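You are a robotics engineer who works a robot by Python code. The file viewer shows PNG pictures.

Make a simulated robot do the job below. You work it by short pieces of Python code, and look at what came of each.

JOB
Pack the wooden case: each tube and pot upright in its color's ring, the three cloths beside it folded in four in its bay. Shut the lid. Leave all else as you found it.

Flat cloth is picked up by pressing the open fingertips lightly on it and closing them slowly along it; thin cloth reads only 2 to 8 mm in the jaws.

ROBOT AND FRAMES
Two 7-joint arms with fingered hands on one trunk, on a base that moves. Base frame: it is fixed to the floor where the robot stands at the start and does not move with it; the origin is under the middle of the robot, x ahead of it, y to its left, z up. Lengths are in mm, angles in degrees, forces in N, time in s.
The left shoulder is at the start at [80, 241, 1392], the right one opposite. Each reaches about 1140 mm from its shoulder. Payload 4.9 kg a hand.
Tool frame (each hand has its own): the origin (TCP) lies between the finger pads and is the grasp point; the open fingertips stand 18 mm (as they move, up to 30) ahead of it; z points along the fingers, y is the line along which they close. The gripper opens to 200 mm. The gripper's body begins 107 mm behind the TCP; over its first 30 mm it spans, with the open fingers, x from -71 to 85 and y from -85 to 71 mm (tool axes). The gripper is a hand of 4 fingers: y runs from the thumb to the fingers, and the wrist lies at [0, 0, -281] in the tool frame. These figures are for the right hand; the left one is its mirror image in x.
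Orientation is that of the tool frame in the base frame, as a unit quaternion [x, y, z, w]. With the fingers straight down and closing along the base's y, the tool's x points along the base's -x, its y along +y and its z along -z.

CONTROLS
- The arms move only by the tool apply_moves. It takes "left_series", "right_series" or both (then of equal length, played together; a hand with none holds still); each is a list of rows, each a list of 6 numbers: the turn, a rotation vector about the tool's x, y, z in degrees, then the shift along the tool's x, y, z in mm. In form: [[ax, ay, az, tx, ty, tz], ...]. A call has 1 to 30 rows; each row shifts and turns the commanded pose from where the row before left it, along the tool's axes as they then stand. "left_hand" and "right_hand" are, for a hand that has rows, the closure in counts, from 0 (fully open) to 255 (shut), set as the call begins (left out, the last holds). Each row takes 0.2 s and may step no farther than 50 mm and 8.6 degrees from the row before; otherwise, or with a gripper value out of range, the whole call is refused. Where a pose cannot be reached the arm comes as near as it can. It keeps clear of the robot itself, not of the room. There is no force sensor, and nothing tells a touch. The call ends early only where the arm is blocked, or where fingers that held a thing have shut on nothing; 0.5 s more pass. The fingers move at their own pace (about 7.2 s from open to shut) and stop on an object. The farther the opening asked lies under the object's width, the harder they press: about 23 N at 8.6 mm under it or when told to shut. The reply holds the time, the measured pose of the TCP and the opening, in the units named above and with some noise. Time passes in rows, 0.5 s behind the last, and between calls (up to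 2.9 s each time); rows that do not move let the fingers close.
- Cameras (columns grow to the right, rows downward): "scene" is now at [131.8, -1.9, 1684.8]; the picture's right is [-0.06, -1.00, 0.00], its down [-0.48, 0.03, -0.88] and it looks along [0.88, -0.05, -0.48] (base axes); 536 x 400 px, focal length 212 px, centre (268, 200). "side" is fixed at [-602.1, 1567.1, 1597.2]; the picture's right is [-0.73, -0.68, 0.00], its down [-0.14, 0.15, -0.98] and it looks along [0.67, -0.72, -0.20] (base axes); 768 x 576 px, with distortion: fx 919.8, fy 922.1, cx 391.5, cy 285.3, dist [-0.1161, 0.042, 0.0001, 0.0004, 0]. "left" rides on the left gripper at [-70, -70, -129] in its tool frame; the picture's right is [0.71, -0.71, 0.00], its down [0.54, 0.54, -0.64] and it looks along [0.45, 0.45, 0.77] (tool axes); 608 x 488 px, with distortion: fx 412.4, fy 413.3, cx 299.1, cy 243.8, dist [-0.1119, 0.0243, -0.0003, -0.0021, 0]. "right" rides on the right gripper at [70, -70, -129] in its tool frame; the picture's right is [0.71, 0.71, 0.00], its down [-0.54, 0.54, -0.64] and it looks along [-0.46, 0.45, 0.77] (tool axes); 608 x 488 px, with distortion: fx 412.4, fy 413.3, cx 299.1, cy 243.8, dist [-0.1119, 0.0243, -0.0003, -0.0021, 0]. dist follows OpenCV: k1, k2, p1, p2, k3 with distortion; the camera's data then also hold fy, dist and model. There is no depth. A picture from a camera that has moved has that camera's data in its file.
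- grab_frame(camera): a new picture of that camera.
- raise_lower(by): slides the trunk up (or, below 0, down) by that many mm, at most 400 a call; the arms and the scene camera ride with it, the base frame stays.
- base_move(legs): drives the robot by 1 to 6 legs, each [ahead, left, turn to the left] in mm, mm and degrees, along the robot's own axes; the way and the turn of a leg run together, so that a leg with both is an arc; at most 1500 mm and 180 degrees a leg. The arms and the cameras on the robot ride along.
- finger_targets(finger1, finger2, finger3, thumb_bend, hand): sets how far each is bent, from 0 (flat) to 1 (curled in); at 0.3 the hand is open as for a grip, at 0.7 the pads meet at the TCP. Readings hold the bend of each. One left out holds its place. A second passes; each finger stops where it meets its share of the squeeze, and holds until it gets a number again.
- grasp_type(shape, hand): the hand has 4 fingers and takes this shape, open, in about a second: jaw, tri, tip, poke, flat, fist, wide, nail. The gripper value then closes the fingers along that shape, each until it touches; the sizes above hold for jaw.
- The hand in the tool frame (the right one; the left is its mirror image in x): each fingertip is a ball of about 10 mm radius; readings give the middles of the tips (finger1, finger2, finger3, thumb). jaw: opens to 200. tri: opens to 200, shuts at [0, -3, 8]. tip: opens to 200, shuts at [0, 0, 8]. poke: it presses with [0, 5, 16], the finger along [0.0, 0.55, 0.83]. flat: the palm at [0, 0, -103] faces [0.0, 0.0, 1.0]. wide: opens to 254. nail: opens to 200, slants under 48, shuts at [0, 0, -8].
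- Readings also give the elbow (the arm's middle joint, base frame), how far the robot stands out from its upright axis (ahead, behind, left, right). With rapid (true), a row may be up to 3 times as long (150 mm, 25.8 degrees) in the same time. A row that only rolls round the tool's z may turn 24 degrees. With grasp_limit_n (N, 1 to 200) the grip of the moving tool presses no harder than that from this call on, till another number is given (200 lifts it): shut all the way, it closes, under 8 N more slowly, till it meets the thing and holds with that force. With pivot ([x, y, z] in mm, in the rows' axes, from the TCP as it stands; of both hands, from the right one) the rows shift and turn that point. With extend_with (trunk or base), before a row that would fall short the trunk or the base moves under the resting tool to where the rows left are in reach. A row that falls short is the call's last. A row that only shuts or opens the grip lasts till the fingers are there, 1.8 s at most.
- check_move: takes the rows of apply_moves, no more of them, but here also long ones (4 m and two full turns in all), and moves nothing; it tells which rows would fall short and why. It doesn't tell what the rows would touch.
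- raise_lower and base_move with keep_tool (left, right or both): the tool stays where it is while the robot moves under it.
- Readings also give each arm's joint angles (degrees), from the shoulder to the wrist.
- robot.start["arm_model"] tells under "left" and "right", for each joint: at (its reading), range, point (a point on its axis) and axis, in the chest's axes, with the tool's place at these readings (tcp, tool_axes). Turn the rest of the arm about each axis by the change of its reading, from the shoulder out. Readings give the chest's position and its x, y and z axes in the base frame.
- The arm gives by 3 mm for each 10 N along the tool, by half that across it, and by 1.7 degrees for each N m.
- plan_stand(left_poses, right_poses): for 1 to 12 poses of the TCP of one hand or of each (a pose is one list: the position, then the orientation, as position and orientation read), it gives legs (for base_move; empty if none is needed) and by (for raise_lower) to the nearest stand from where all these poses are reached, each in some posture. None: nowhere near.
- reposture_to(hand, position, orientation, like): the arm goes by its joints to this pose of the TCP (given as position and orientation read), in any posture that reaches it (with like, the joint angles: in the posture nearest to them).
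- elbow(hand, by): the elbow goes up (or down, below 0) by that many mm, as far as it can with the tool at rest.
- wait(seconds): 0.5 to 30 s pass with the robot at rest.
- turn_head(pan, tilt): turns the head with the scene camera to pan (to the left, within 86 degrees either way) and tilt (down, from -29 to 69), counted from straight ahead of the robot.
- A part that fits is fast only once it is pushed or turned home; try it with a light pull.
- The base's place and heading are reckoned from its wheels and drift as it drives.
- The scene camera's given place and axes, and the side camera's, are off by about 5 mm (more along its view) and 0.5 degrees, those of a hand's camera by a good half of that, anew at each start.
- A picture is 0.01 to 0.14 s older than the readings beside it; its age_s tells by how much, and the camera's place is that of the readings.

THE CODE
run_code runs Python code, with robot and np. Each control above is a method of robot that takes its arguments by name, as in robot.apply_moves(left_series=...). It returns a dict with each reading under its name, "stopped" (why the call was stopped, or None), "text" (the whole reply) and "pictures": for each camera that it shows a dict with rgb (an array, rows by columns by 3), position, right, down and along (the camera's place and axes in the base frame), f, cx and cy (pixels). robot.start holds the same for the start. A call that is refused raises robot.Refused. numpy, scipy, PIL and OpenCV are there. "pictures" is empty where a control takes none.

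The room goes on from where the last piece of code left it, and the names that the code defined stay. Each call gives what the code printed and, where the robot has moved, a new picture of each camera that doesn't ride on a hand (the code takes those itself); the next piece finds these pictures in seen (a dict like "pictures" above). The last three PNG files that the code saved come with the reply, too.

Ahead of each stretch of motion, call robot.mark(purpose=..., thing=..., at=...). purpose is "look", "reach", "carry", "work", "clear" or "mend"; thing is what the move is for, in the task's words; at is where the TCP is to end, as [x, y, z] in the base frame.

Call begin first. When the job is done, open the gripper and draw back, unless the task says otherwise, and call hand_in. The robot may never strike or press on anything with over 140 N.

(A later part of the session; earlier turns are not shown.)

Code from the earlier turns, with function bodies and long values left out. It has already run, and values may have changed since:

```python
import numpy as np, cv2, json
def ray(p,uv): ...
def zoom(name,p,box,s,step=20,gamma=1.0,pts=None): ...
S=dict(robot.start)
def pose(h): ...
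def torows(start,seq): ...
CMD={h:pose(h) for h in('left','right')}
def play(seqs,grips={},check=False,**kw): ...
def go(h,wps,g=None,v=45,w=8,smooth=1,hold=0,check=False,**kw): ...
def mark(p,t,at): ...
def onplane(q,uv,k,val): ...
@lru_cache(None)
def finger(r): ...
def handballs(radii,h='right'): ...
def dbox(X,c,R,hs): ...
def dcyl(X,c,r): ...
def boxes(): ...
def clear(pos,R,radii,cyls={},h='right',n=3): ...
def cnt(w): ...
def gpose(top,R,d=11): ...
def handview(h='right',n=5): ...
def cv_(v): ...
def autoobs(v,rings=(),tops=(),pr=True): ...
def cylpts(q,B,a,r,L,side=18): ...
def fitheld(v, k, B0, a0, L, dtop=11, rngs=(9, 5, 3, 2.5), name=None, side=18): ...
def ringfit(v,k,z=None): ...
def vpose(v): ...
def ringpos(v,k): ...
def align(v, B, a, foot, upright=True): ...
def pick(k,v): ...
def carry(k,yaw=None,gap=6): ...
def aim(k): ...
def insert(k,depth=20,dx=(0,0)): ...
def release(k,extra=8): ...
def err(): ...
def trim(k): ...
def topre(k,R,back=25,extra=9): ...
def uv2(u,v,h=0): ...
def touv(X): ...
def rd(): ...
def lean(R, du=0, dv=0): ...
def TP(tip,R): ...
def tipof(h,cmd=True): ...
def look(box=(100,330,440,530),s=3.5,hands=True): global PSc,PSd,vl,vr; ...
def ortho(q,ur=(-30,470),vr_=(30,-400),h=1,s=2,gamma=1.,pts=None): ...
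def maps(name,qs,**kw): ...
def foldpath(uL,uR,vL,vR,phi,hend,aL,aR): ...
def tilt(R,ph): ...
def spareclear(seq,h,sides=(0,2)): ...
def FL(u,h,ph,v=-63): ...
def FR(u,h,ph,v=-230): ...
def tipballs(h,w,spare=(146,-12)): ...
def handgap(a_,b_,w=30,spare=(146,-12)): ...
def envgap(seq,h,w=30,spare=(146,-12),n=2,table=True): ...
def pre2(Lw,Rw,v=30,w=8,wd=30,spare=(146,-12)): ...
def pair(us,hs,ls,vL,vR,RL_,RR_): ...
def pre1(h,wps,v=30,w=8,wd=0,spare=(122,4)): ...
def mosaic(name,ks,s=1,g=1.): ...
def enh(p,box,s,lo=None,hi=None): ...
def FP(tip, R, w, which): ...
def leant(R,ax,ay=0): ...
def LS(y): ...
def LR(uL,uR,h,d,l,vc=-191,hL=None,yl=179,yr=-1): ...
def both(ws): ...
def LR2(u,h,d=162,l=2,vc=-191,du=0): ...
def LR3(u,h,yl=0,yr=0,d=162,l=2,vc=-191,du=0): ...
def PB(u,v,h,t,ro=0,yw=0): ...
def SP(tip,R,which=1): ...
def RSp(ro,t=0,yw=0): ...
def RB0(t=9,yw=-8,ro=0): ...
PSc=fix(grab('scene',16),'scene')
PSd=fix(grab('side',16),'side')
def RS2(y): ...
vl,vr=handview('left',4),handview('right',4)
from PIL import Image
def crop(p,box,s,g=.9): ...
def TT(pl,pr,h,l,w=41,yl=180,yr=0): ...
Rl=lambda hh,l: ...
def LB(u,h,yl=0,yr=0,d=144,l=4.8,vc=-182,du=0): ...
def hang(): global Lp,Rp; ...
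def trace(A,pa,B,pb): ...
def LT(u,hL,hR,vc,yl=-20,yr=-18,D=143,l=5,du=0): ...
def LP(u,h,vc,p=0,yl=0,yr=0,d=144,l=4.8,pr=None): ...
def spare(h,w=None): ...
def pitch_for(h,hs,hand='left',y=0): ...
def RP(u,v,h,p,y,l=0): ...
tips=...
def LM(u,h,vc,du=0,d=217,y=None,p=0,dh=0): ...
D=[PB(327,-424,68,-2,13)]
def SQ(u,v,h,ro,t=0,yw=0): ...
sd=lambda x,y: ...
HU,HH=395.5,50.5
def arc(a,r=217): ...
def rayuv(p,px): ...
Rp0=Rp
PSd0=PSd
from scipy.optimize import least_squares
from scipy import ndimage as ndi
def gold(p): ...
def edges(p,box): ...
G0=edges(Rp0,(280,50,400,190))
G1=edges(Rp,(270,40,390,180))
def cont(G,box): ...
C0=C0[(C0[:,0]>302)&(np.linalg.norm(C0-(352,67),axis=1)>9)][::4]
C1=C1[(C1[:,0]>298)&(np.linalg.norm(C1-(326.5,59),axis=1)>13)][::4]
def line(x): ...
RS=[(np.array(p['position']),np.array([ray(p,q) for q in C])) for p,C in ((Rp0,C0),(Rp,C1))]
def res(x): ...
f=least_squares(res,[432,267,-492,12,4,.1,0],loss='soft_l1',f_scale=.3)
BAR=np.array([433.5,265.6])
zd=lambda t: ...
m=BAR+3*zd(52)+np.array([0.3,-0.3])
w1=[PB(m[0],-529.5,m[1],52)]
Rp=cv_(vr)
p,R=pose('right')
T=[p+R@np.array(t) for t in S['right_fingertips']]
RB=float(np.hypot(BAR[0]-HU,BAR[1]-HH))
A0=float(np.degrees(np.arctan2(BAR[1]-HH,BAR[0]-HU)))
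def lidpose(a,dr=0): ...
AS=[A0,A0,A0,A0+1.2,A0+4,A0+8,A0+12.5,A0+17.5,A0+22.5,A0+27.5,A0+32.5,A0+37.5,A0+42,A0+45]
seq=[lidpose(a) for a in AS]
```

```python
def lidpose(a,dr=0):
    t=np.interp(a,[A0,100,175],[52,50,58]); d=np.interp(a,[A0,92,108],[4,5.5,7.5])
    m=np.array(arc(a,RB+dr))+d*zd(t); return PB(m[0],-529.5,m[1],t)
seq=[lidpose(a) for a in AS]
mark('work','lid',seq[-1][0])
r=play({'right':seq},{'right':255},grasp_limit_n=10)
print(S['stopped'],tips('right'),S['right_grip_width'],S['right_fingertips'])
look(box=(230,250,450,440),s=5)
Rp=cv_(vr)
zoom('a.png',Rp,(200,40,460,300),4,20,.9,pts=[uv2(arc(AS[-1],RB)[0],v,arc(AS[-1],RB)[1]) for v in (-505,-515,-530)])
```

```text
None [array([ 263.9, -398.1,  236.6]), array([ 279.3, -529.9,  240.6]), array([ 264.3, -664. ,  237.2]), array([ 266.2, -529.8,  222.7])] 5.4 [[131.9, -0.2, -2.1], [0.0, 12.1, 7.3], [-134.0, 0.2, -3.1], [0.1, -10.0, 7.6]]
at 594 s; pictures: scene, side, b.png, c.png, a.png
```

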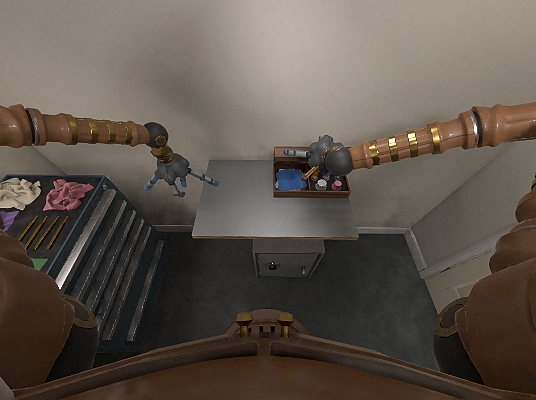

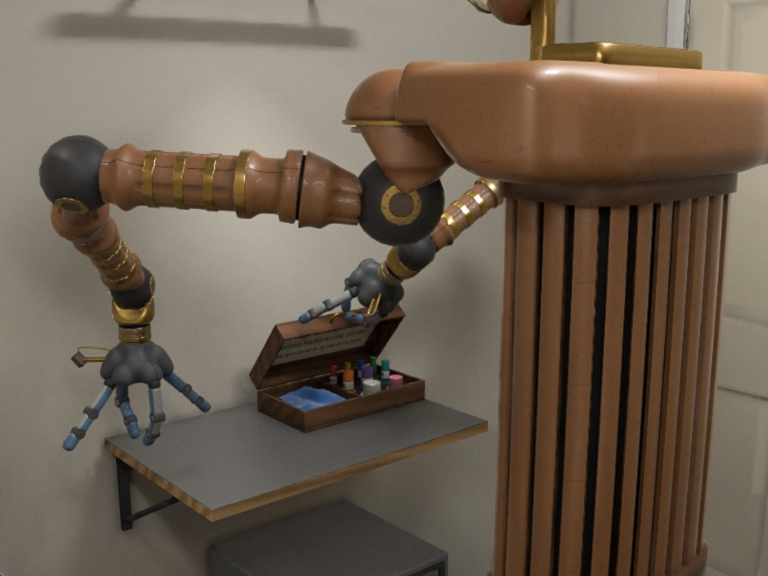

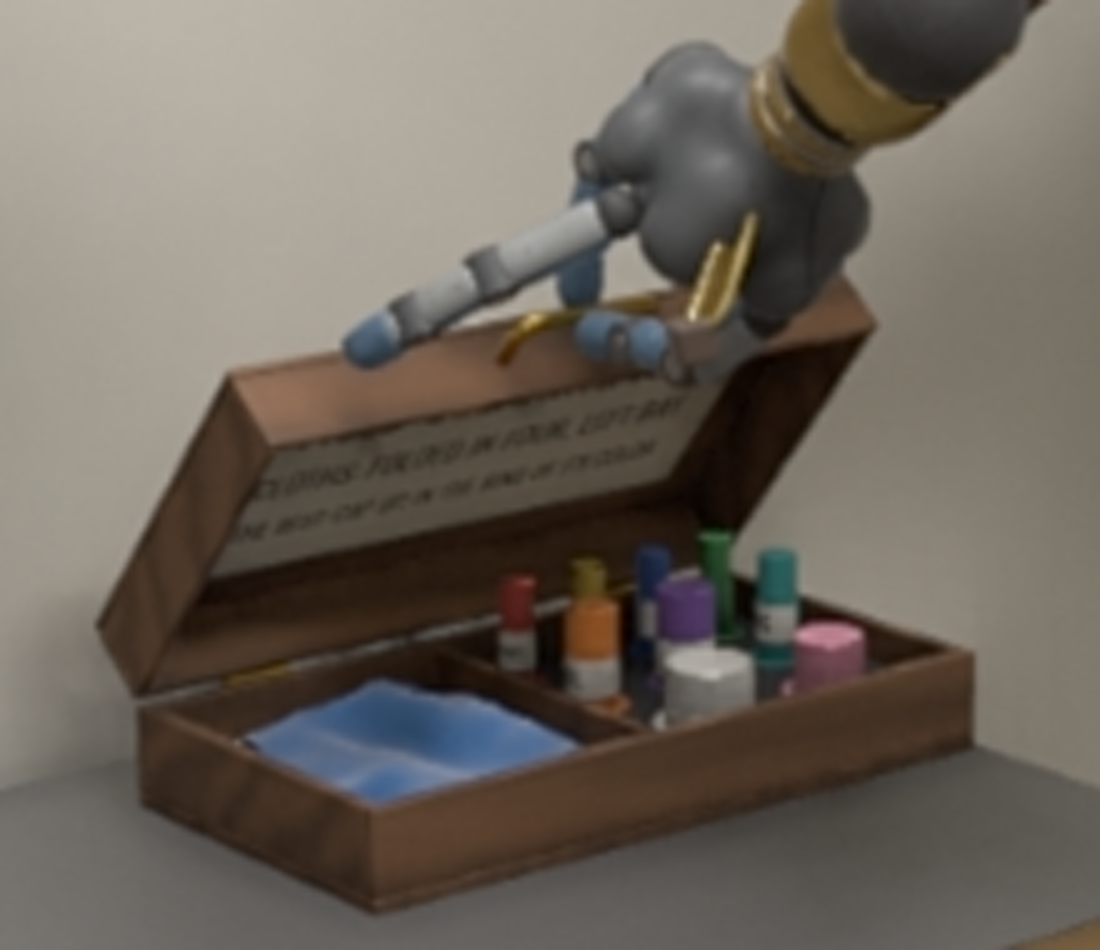

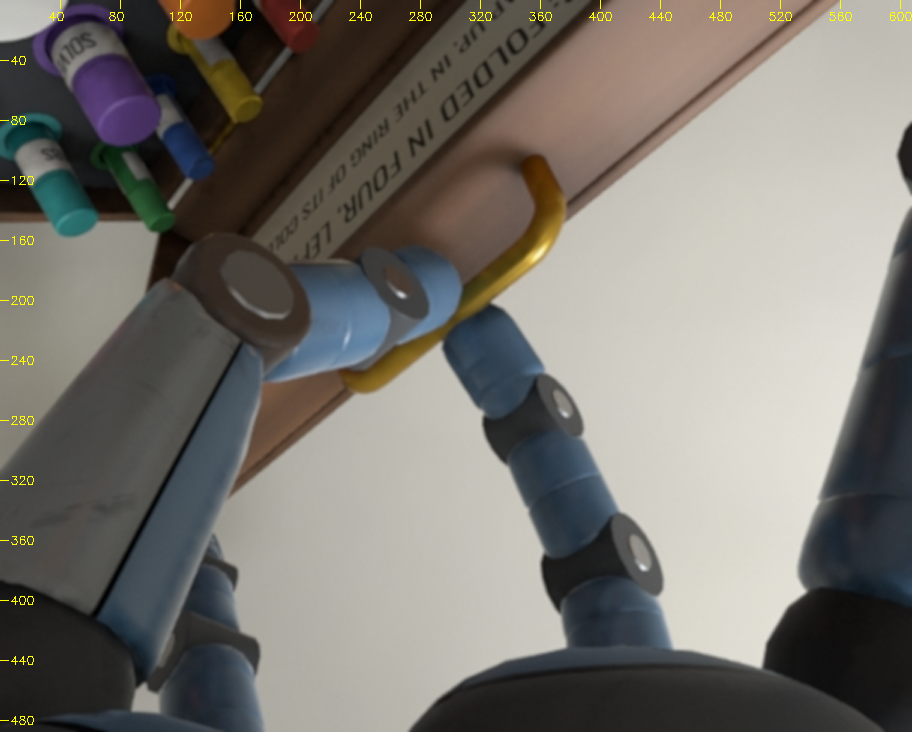

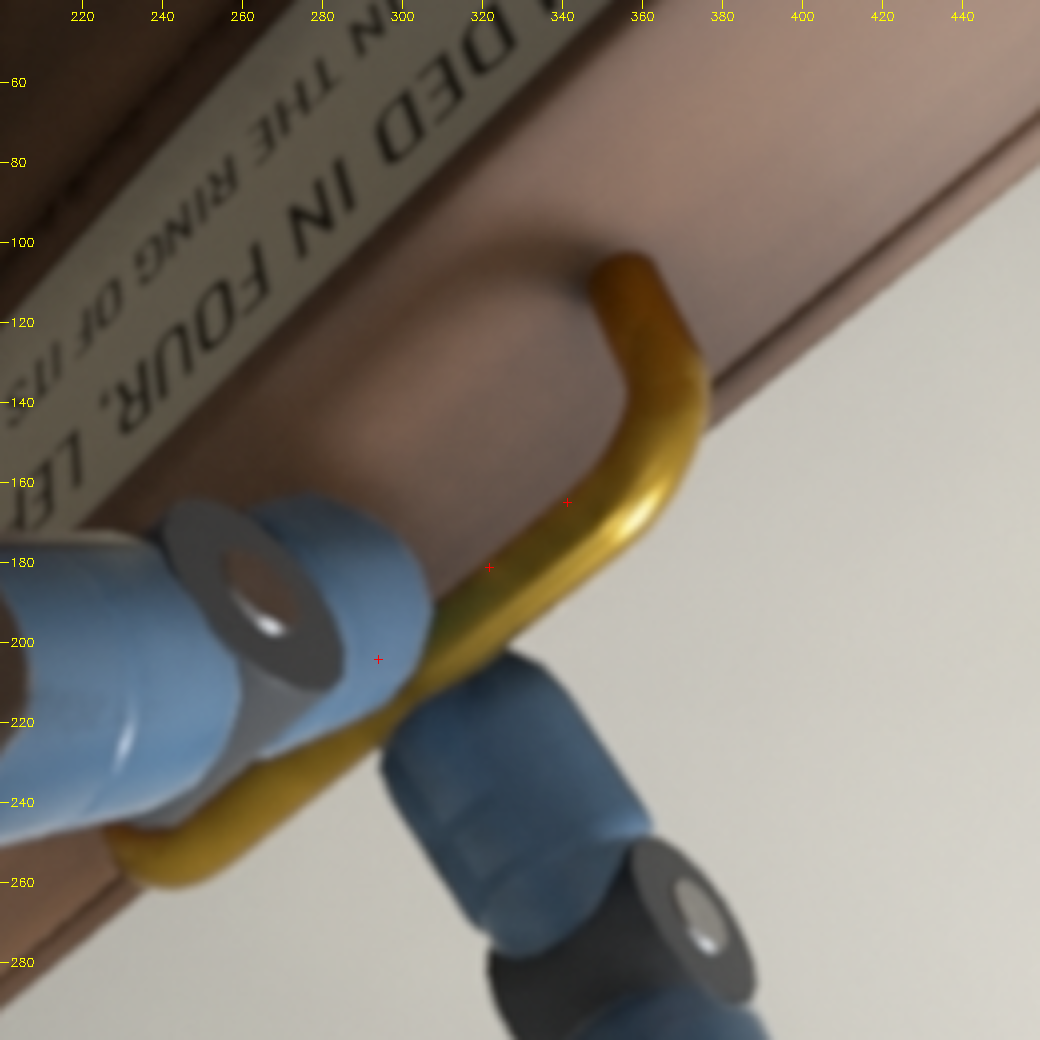

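```python
for px in [(337,178.5),(318,194),(262,243.5)]:
    o,d=rayuv(Rp,px); print(px,[np.round(o+d*(u-o[0])/d[0],1) for u in (262,266,270,274)])
o,d=rayuv(Rp,(355,109)); print('base',[np.round(o+d*(u-o[0])/d[0],1) for u in (280,286,292,298)])
print(arc(AS[-1],RB))
# width of the loop: 78 wide -> left post at v=-491.8
Gx=edges(Rp,(290,90,400,230)); 
r_=np.asarray(Rp['rgb'],float); s_=r_.sum(2)+1
g=ndi.gaussian_filter((r_[...,0]+r_[...,1]-2*r_[...,2])/s_,.6)
box=(210,90,400,280)
G=cv2.resize(g[box[1]:box[3],box[0]:box[2]],None,fx=4,fy=4,interpolation=cv2.INTER_CUBIC)
Image.fromarray(np.clip(G*300,0,255).astype(np.uint8)).save('a.png')
```

```text
(337, 178.5) [array([ 262. , -506.8,  233.8]), array([ 266. , -508. ,  233.1]), array([ 270. , -509.3,  232.3]), array([ 274. , -510.6,  231.6])]
(318, 194) [array([ 262. , -516. ,  233.8]), array([ 266. , -517.6,  233.1]), array([ 270. , -519.1,  232.3]), array([ 274. , -520.6,  231.6])]
(262, 243.5) [array([ 262. , -547.5,  234.9]), array([ 266. , -549.9,  234.2]), array([ 270. , -552.4,  233.6]), array([ 274. , -554.8,  232.9])]
base [array([ 280. , -490.4,  214.1]), array([ 286. , -491.5,  212.4]), array([ 292. , -492.6,  210.7]), array([ 298. , -493.6,  209. ])]
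(np.float64(270.27138905186234), np.float64(229.46872631831516))
at 594 s; pictures: a.png
```

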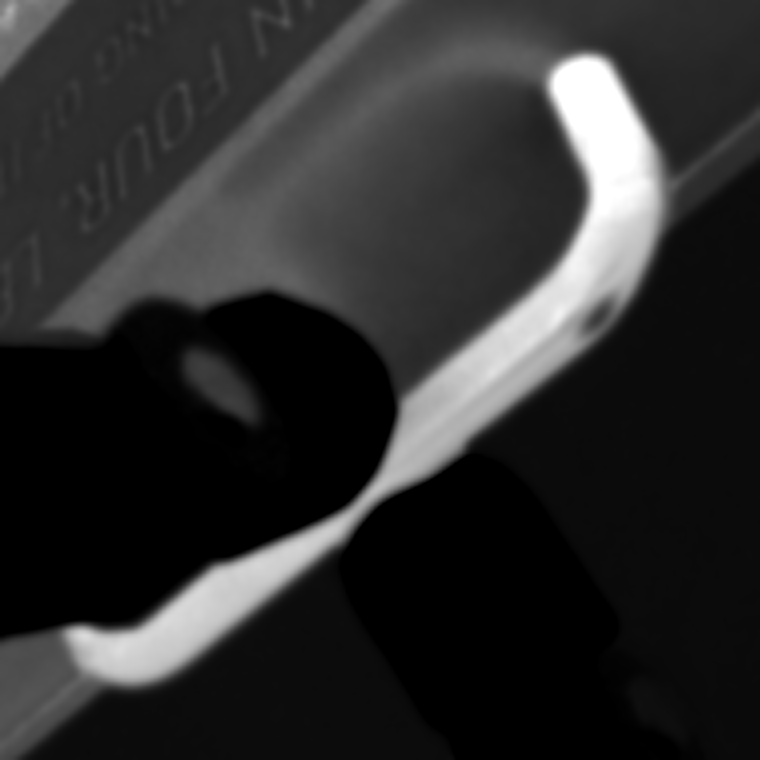

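```python
p,R=pose('right'); pc,Rc=CMD['right']
print(touv(p),touv(pc),R.T@(p-pc)); 
from scipy.spatial.transform import Rotation as Ro
print(np.degrees(Ro.from_matrix(Rc.T@R).as_rotvec()))
print(S['text'])
a=np.asarray(PSd0['rgb'],np.float32).mean(2)[385:440,250:430]; b=np.asarray(PSd['rgb'],np.float32).mean(2)[385:440,250:430]
print(cv2.phaseCorrelate(a,b))
```

```text
[ 266.2 -529.9  235.3] [ 269.9 -529.5  229.8] [-0.4  2.2 -6.3]
[-0.3  0.2 -0.1]
clock: 0.0
left_position: [528.3, 353.9, 1221.0]
left_orientation: [-0.001, 1.0, 0.0, -0.001]
left_grip_width: 199.8
left_shape: jaw
left_bend: [0.3, 0.3, 0.3, 0.3]
left_fingertips: [[-110.6, 0.4, 7.7], [-0.1, 110.4, 7.8], [110.2, -0.2, 7.3], [-0.1, -109.4, 7.6]]
left_joint angles: [73.7, 97.3, -78.1, 125.4, 102.8, -95.3, 143.1]
left_elbow: [243.0, 654.0, 1457.0]
right_position: [782.8, -220.9, 1194.7]
right_orientation: [0.001, 1.0, -0.001, 0.0]
right_grip_width: 199.8
right_shape: jaw
right_bend: [0.3, 0.3, 0.3, 0.3]
right_fingertips: [[108.7, -0.3, 8.6], [0.0, 108.4, 8.6], [-109.5, 0.2, 8.0], [-0.5, -109.8, 8.6]]
right_joint angles: [-35.6, 77.1, 61.4, 82.5, -71.6, -115.5, -129.2]
right_elbow: [459.0, -14.0, 1312.0]
trunk travel left (down, up): [-410.0, 430.0]
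robot x, y, heading: [-1.8, -0.9, -0.2]
stands out: [900.0, 300.0, 740.0, 350.0]
chest position: [6.4, 3.0, 1391.6]
chest axes: [[1.0, 0.0001, -0.0046], [-0.0001, 1.0, -0.0021], [0.0046, 0.0021, 1.0]]
head pan, tilt: [-3.3, 28.4]
((-0.03880580407471257, 0.006324912490548229), 0.8563134892781575)
at 594 s; pictures: none, as the robot has not moved
```

```python
m_=(G>0.42).astype(np.uint8)
cs=cv2.findContours(m_,cv2.RETR_EXTERNAL,cv2.CHAIN_APPROX_NONE)[0]
C=np.vstack([c[:,0,:] for c in cs if len(c)>200]).astype(float); C=(C+.5)/4-.5+np.array(box[:2])
keep=((C[:,0]>328)&(C[:,1]>120)&(C[:,1]<200))|((C[:,0]<285)&(C[:,0]>229)&(C[:,1]>251.5))
C=C[keep][::4]
def line2(x):
    u,h,vl_,wd,al,sk=x; rb=12.2; d=np.array([np.sin(al),0,np.cos(al)]); ev=np.array([sk,-1,0.])
    c=np.array([u,vl_,h]); P=[c-d*s for s in np.linspace(35,rb,40)]
    P+=[c-d*rb+ev*rb+rb*(-ev*np.cos(t)+d*np.sin(t)) for t in np.linspace(0,np.pi/2,40)]
    P+=[c+ev*s for s in np.linspace(rb,wd-rb,120)]
    P+=[c-d*rb+ev*(wd-rb)+rb*(ev*np.cos(t)+d*np.sin(t)) for t in np.linspace(0,np.pi/2,40)]
    P+=[c+ev*wd-d*s for s in np.linspace(35,rb,40)]
    return np.array([uv2(*q) for q in P])
o=np.array(Rp['position']); D=np.array([ray(Rp,q) for q in C])
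for wd in (74,76,78,80):
  def res2(x):
    L=line2([x[0],x[1],x[2],wd,x[3],x[4]]); Q=L-o; t=D@Q.T; d=np.sqrt(np.maximum((Q**2).sum(1)[None]-t**2,0)).min(1)
    return np.r_[d-x[5],(x[3]+.62)*10,x[4]*30]
  f=least_squares(res2,[270,232,-492,-.6,0,3.2],loss='soft_l1',f_scale=.3); print(wd,np.round(f.x,2),np.std(f.fun))
# width from the side picture
for px in [(293.6+1.3,295),(319.9+1.3,291.5)]:
    o_,d_=rayuv(PSd0,px); print(o_+d_*(432-o_[0])/d_[0])
```

```text
Traceback (most recent call last):
  File "code222", line 14, in <module>
    o=np.array(Rp['position']); D=np.array([ray(Rp,q) for q in C])
                                            ~~~^^^^^^
  File "code2", line 16, in ray
    v=np.c_[x,np.ones(len(x))]@Rc(p).T
                               ~~^^^
TypeError: 'numpy.ndarray' object is not callable
at 594 s; pictures: none, as the robot has not moved
```

```python
def Rc(p): return np.array([p['right'],p['down'],p['along']],float).T
o=np.array(Rp['position']); D=np.array([ray(Rp,q) for q in C])
print(rayuv(Rp,(337,178.5)))
for wd in (74,76,78,80):
  def res2(x):
    L=line2([x[0],x[1],x[2],wd,x[3],x[4]]); Q=L-o; t=D@Q.T; d=np.sqrt(np.maximum((Q**2).sum(1)[None]-t**2,0)).min(1)
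    return np.r_[d-x[5],(x[3]+.62)*10,x[4]*30]
  f=least_squares(res2,[270,232,-492,-.6,0,3.2],loss='soft_l1',f_scale=.3); print(wd,np.round(f.x,2),np.std(f.fun))
for px in [(293.6+1.3,295),(319.9+1.3,291.5)]:
    o_,d_=rayuv(PSd0,px); print(o_+d_*(432-o_[0])/d_[0])
```

```text
(array([ 123.2, -462.5,  258.4]), array([ 0.9, -0.3, -0.2]))
74 [ 262.2  233.9 -490.    -0.7   -0.     3.2] 0.38047045093501547
76 [ 265.7  233.2 -490.7   -0.6   -0.     3.3] 0.3876445258517595
78 [ 269.3  232.5 -491.3   -0.6   -0.     3.4] 0.39676192539093247
80 [ 273.   231.8 -492.1   -0.6   -0.     3.4] 0.40621037518417746
[ 432.  -491.5  251.4]
[ 432.  -570.3  249.4]
at 594 s; pictures: none, as the robot has not moved
```

```python
def lidpose2(a,d=5,dr=0):
    t=np.interp(a,[100,175],[50,58]); ar=np.radians(a)
    m=np.array([391.8+(220+dr)*np.cos(ar),49.5+(220+dr)*np.sin(ar)])+d*zd(t); return PB(m[0],-529.7,m[1],t)
AS2=[125,128,132.5,137.5,142.5,147.5,152.5,157,161,164,166.3,167.5]
seq=[lidpose2(a) for a in AS2]
print(robot.check_move(right_series=torows(CMD['right'],seq))['text'])
mark('work','lid',seq[-1][0])
r=play({'right':seq})
p,R=pose('right'); print(S['stopped'],tips('right'),S['right_grip_width'],S['right_fingertips'],R.T@(p-CMD['right'][0]))
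look(box=(230,290,470,450),s=4.5)
Rp=cv_(vr)
print(cv2.phaseCorrelate(np.asarray(PSd0['rgb'],np.float32).mean(2)[405:440,255:340],np.asarray(PSd['rgb'],np.float32).mean(2)[405:440,255:340]))
```

```text
every row is in reach
right fingertips at the last pose, as now bent (base frame): [[800.0, 263.0, 982.0], [800.0, 131.0, 987.0], [771.0, -1.0, 983.0], [788.0, 132.0, 969.0]]
None [array([ 178.1, -414.8,   95.8]), array([ 182.9, -530.1,  103.9]), array([ 178.6, -646.6,   95.5]), array([ 172.7, -530.5,   84.8])] 4.3 [[115.7, 0.0, 6.6], [0.4, 9.2, 6.1], [-116.1, -0.4, 6.9], [0.1, -12.4, 7.9]] [-0.8 -0.3 -1.8]
((0.2039365849090018, 0.2724375035702522), 0.5524431199203302)
at 597 s; pictures: scene, side, b.png, a.png, c.png
```

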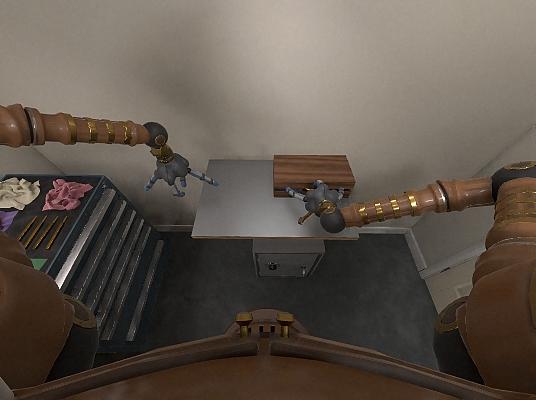

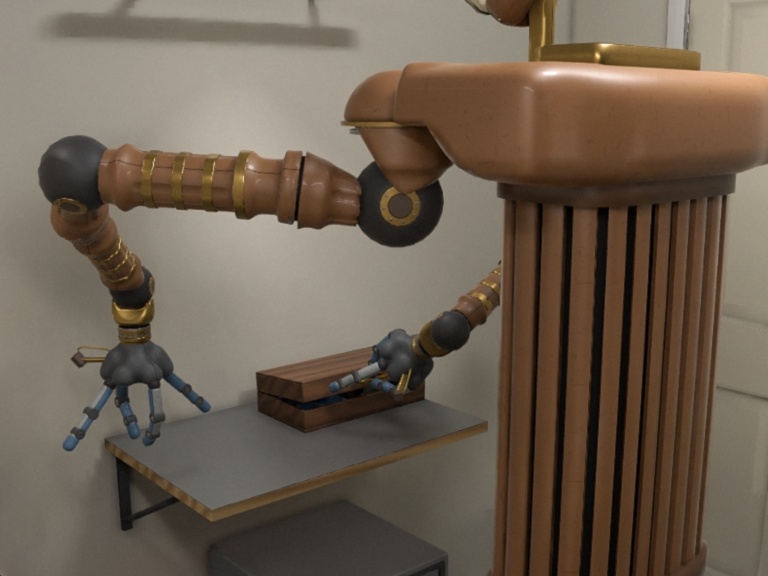

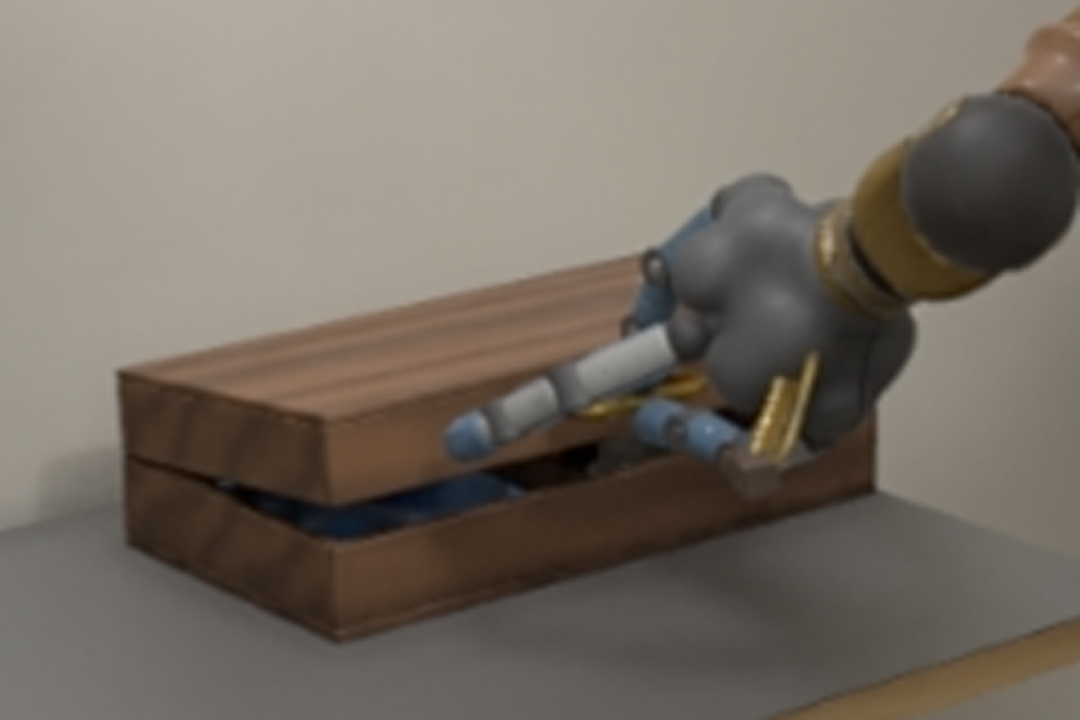

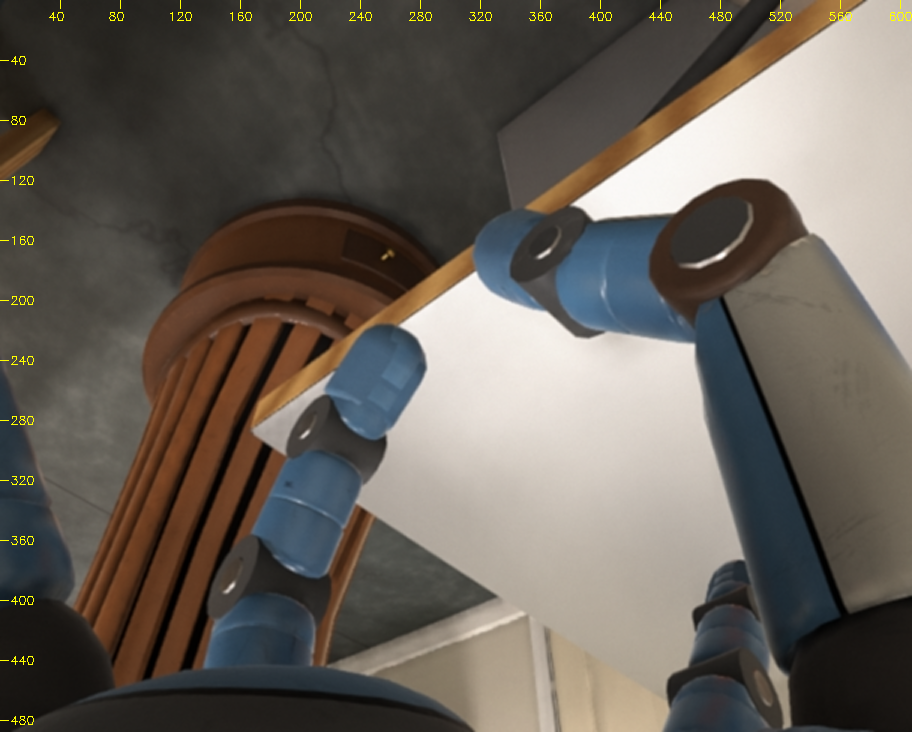

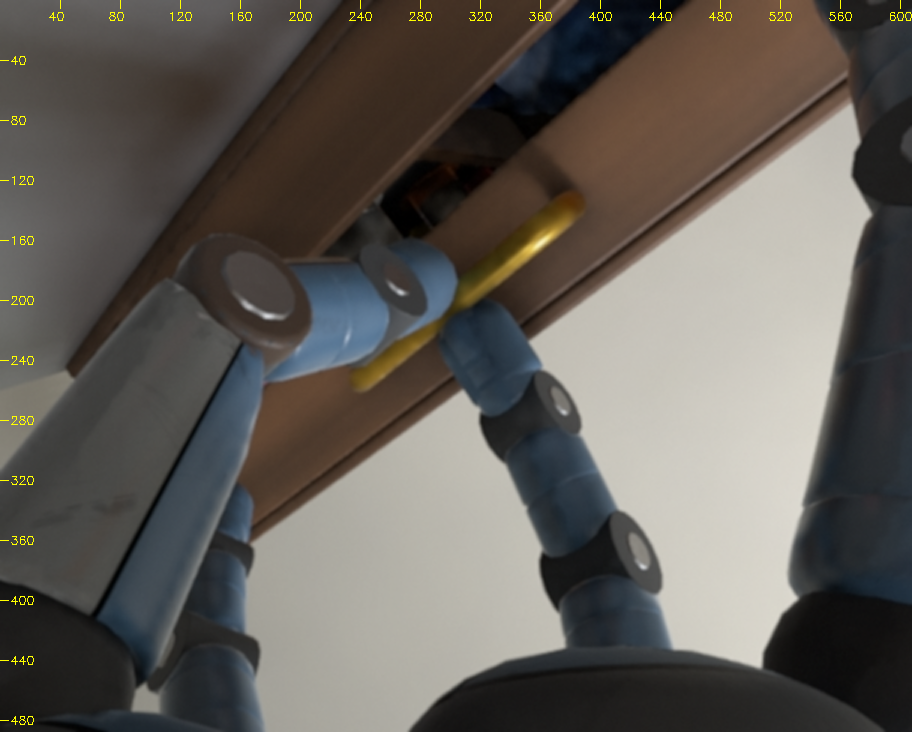

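```python
seq=[lidpose2(a,d=4) for a in (169,170.8,172.3,173.3,174,174.2)]
mark('work','lid',seq[-1][0])
r=play({'right':seq})
p,R=pose('right'); print(S['stopped'],tips('right'),S['right_grip_width'],S['right_fingertips'],R.T@(p-CMD['right'][0]))
look(box=(230,310,450,450),s=5)
Rp=cv_(vr)
```

```text
None [array([ 172.9, -415.2,   72.4]), array([ 178.6, -529.9,   81. ]), array([ 174.2, -647. ,   71.9]), array([ 169.6, -530.9,   63.2])] 4.9 [[115.7, 0.0, 6.6], [1.0, 10.0, 6.4], [-116.1, -0.4, 6.9], [0.1, -9.9, 8.2]] [-1.3  0.9 -2.5]
at 599 s; pictures: scene, side, b.png, a.png, c.png
```

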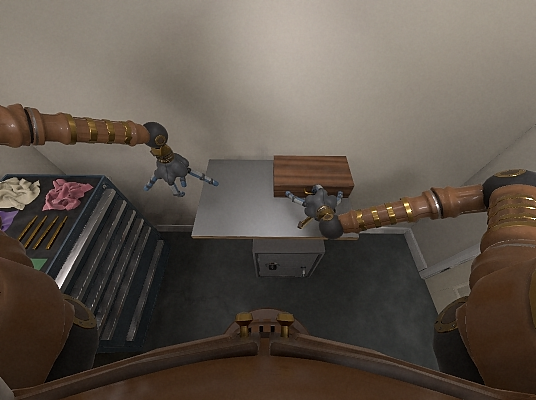

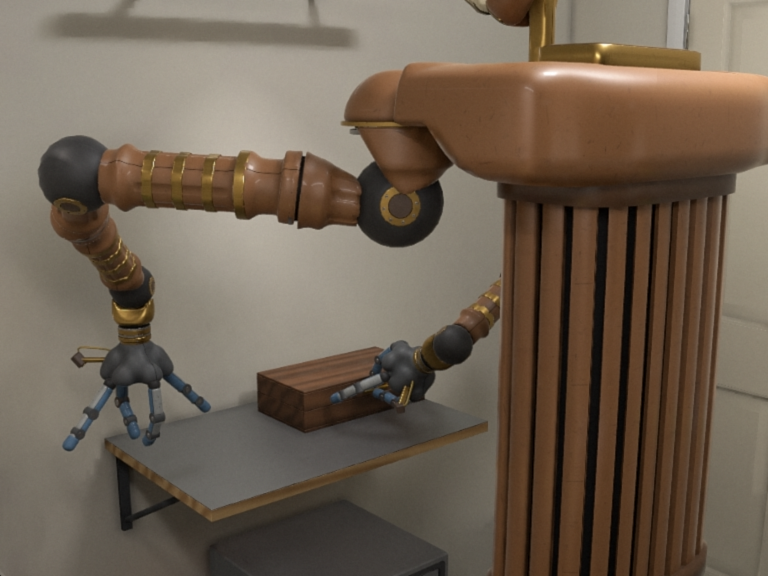

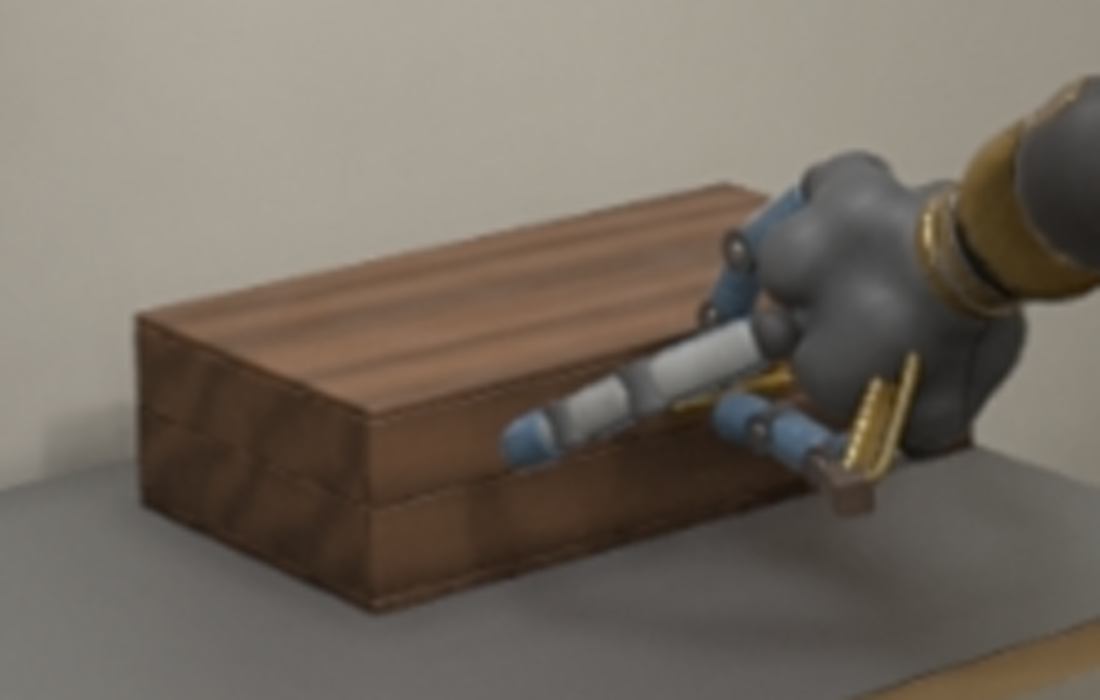

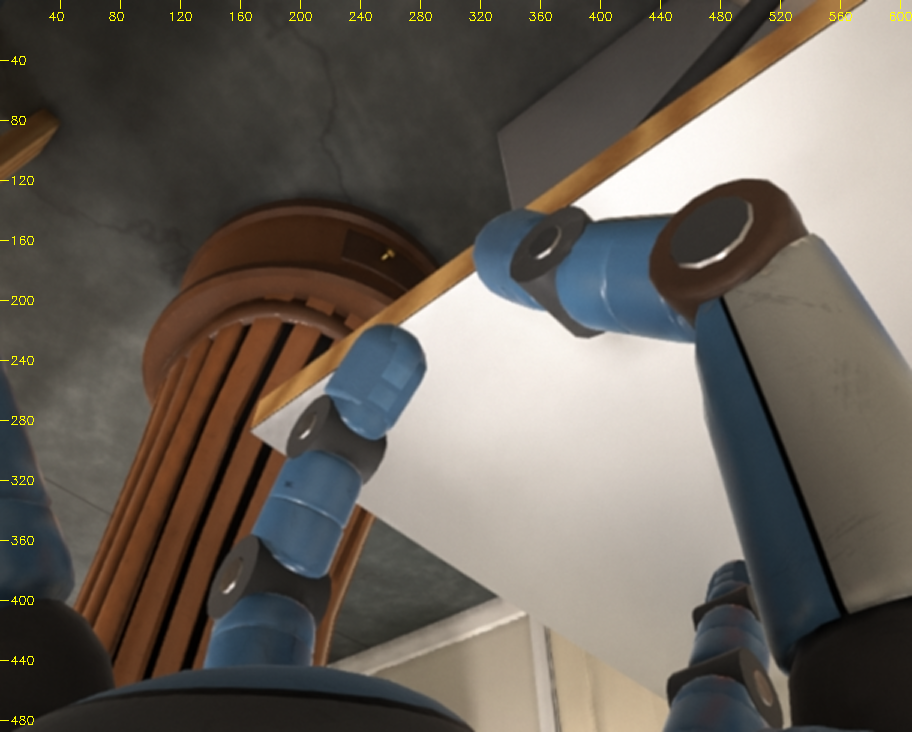

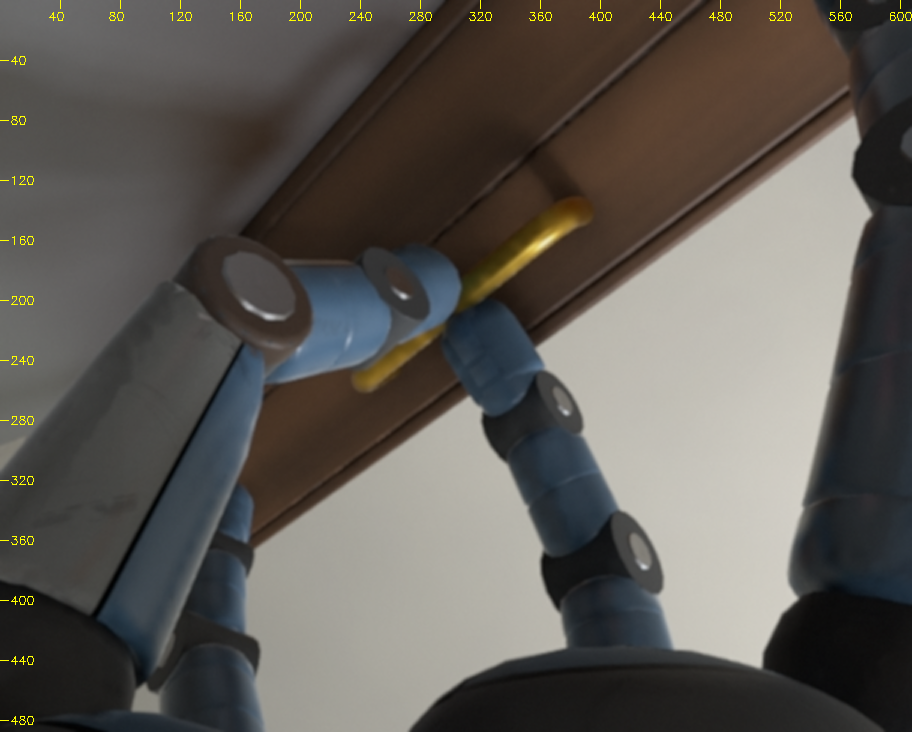

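```python
m0=np.array([174.6,71.8])
ds=[0,0,1,5,16,36,62,90,114,130,136]
seq=[PB(*(lambda m:(m[0],-530,m[1]))(m0-d*zd(58)+np.array([0,max(0,d-30)*.2])),58) for d in ds]
print(robot.check_move(right_series=torows(CMD['right'],seq))['text'])
mark('clear','lid',seq[-1][0])
r=play({'right':seq},{'right':cnt(60)})
print(S['stopped'],tips('right'),S['right_grip_width'])
look(box=(230,310,450,450),s=5)
zoom('a.png',PSc,(170,130,390,260),5,20,.8)
```

```text
every row is in reach
right fingertips at the last pose, as now bent (base frame): [[684.0, 260.0, 1048.0], [678.0, 145.0, 1057.0], [660.0, 29.0, 1048.0], [666.0, 145.0, 1039.0]]
None [array([  40.4, -386. ,  176.6]), array([  78.2, -531.3,  198.3]), array([  43.6, -674. ,  175.6]), array([  36.8, -531.2,  132.5])] 60.2
at 601 s; pictures: scene, side, b.png, c.png, a.png
```

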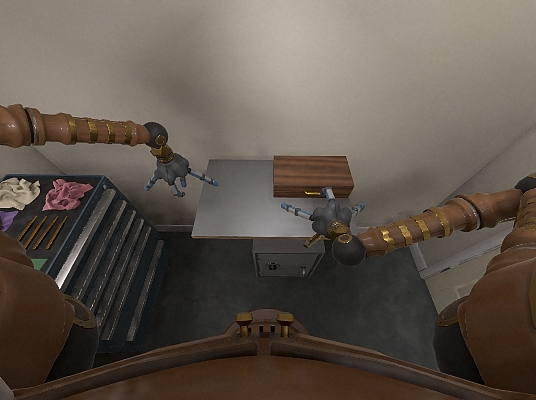

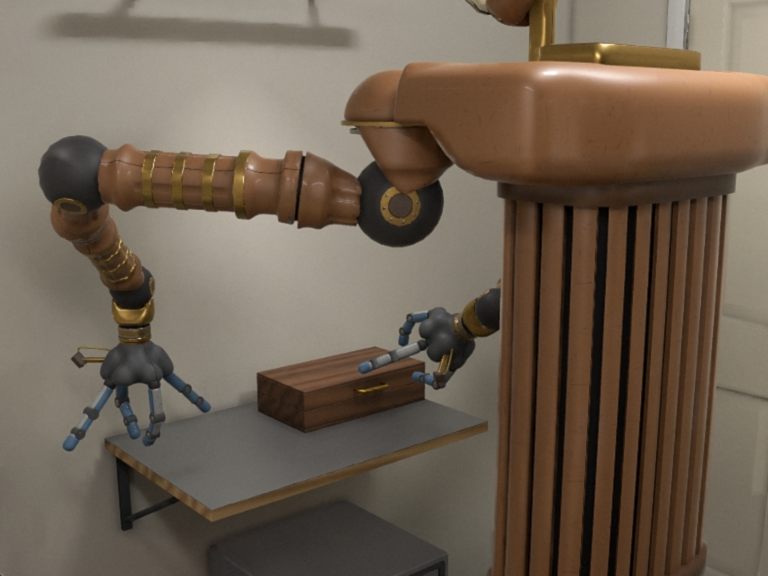

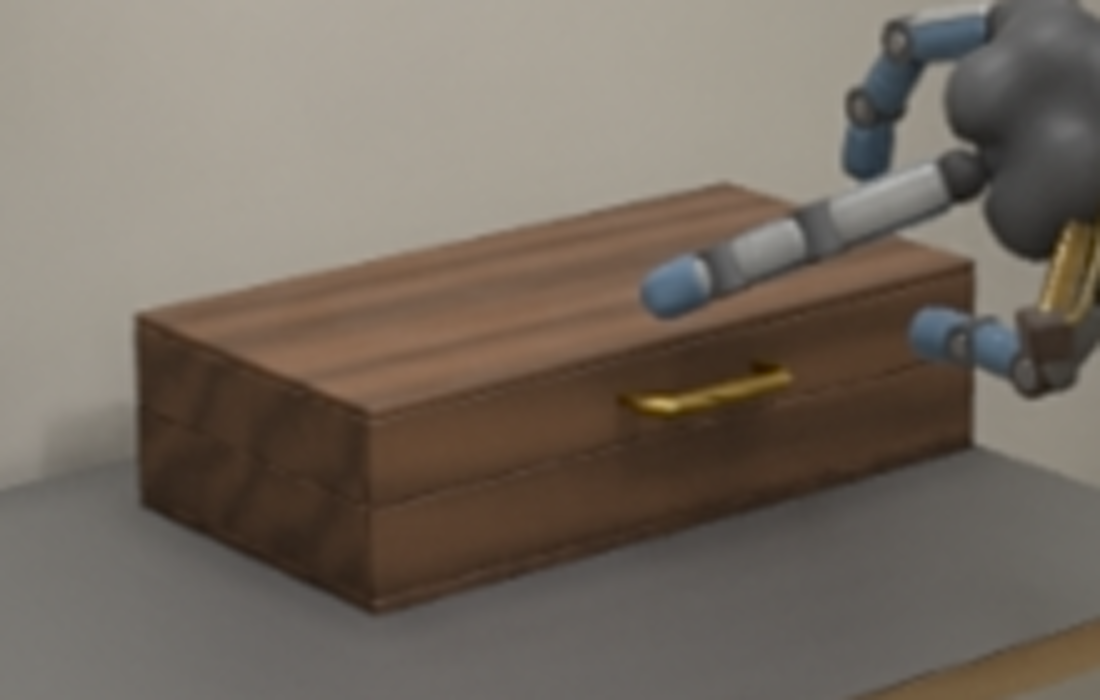

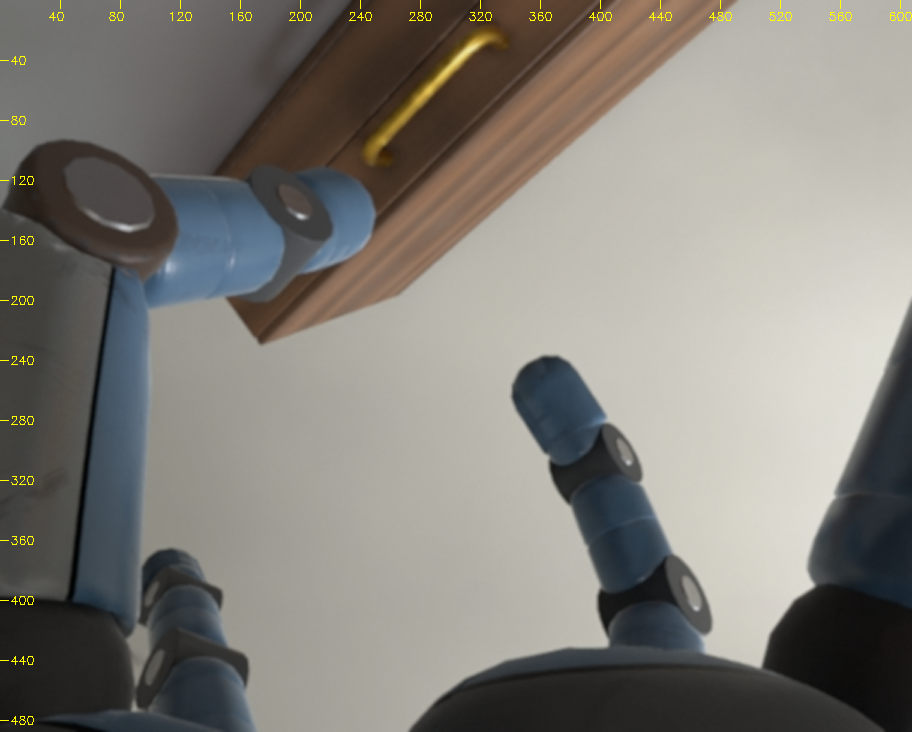

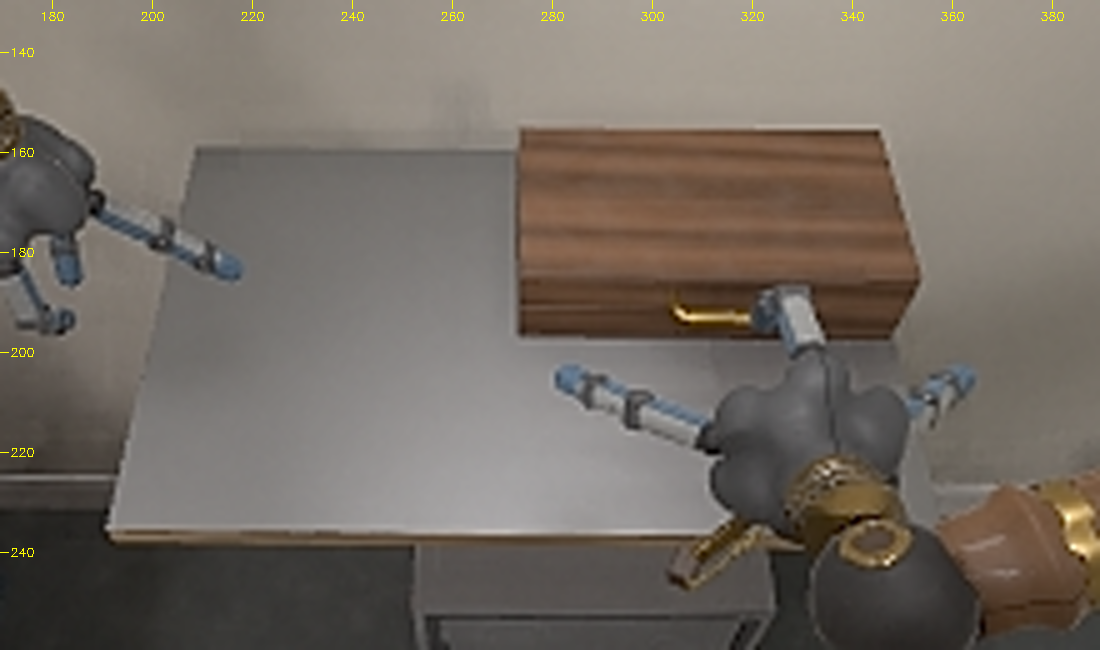

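Request:
hand_in()

```text
Handed in.
```

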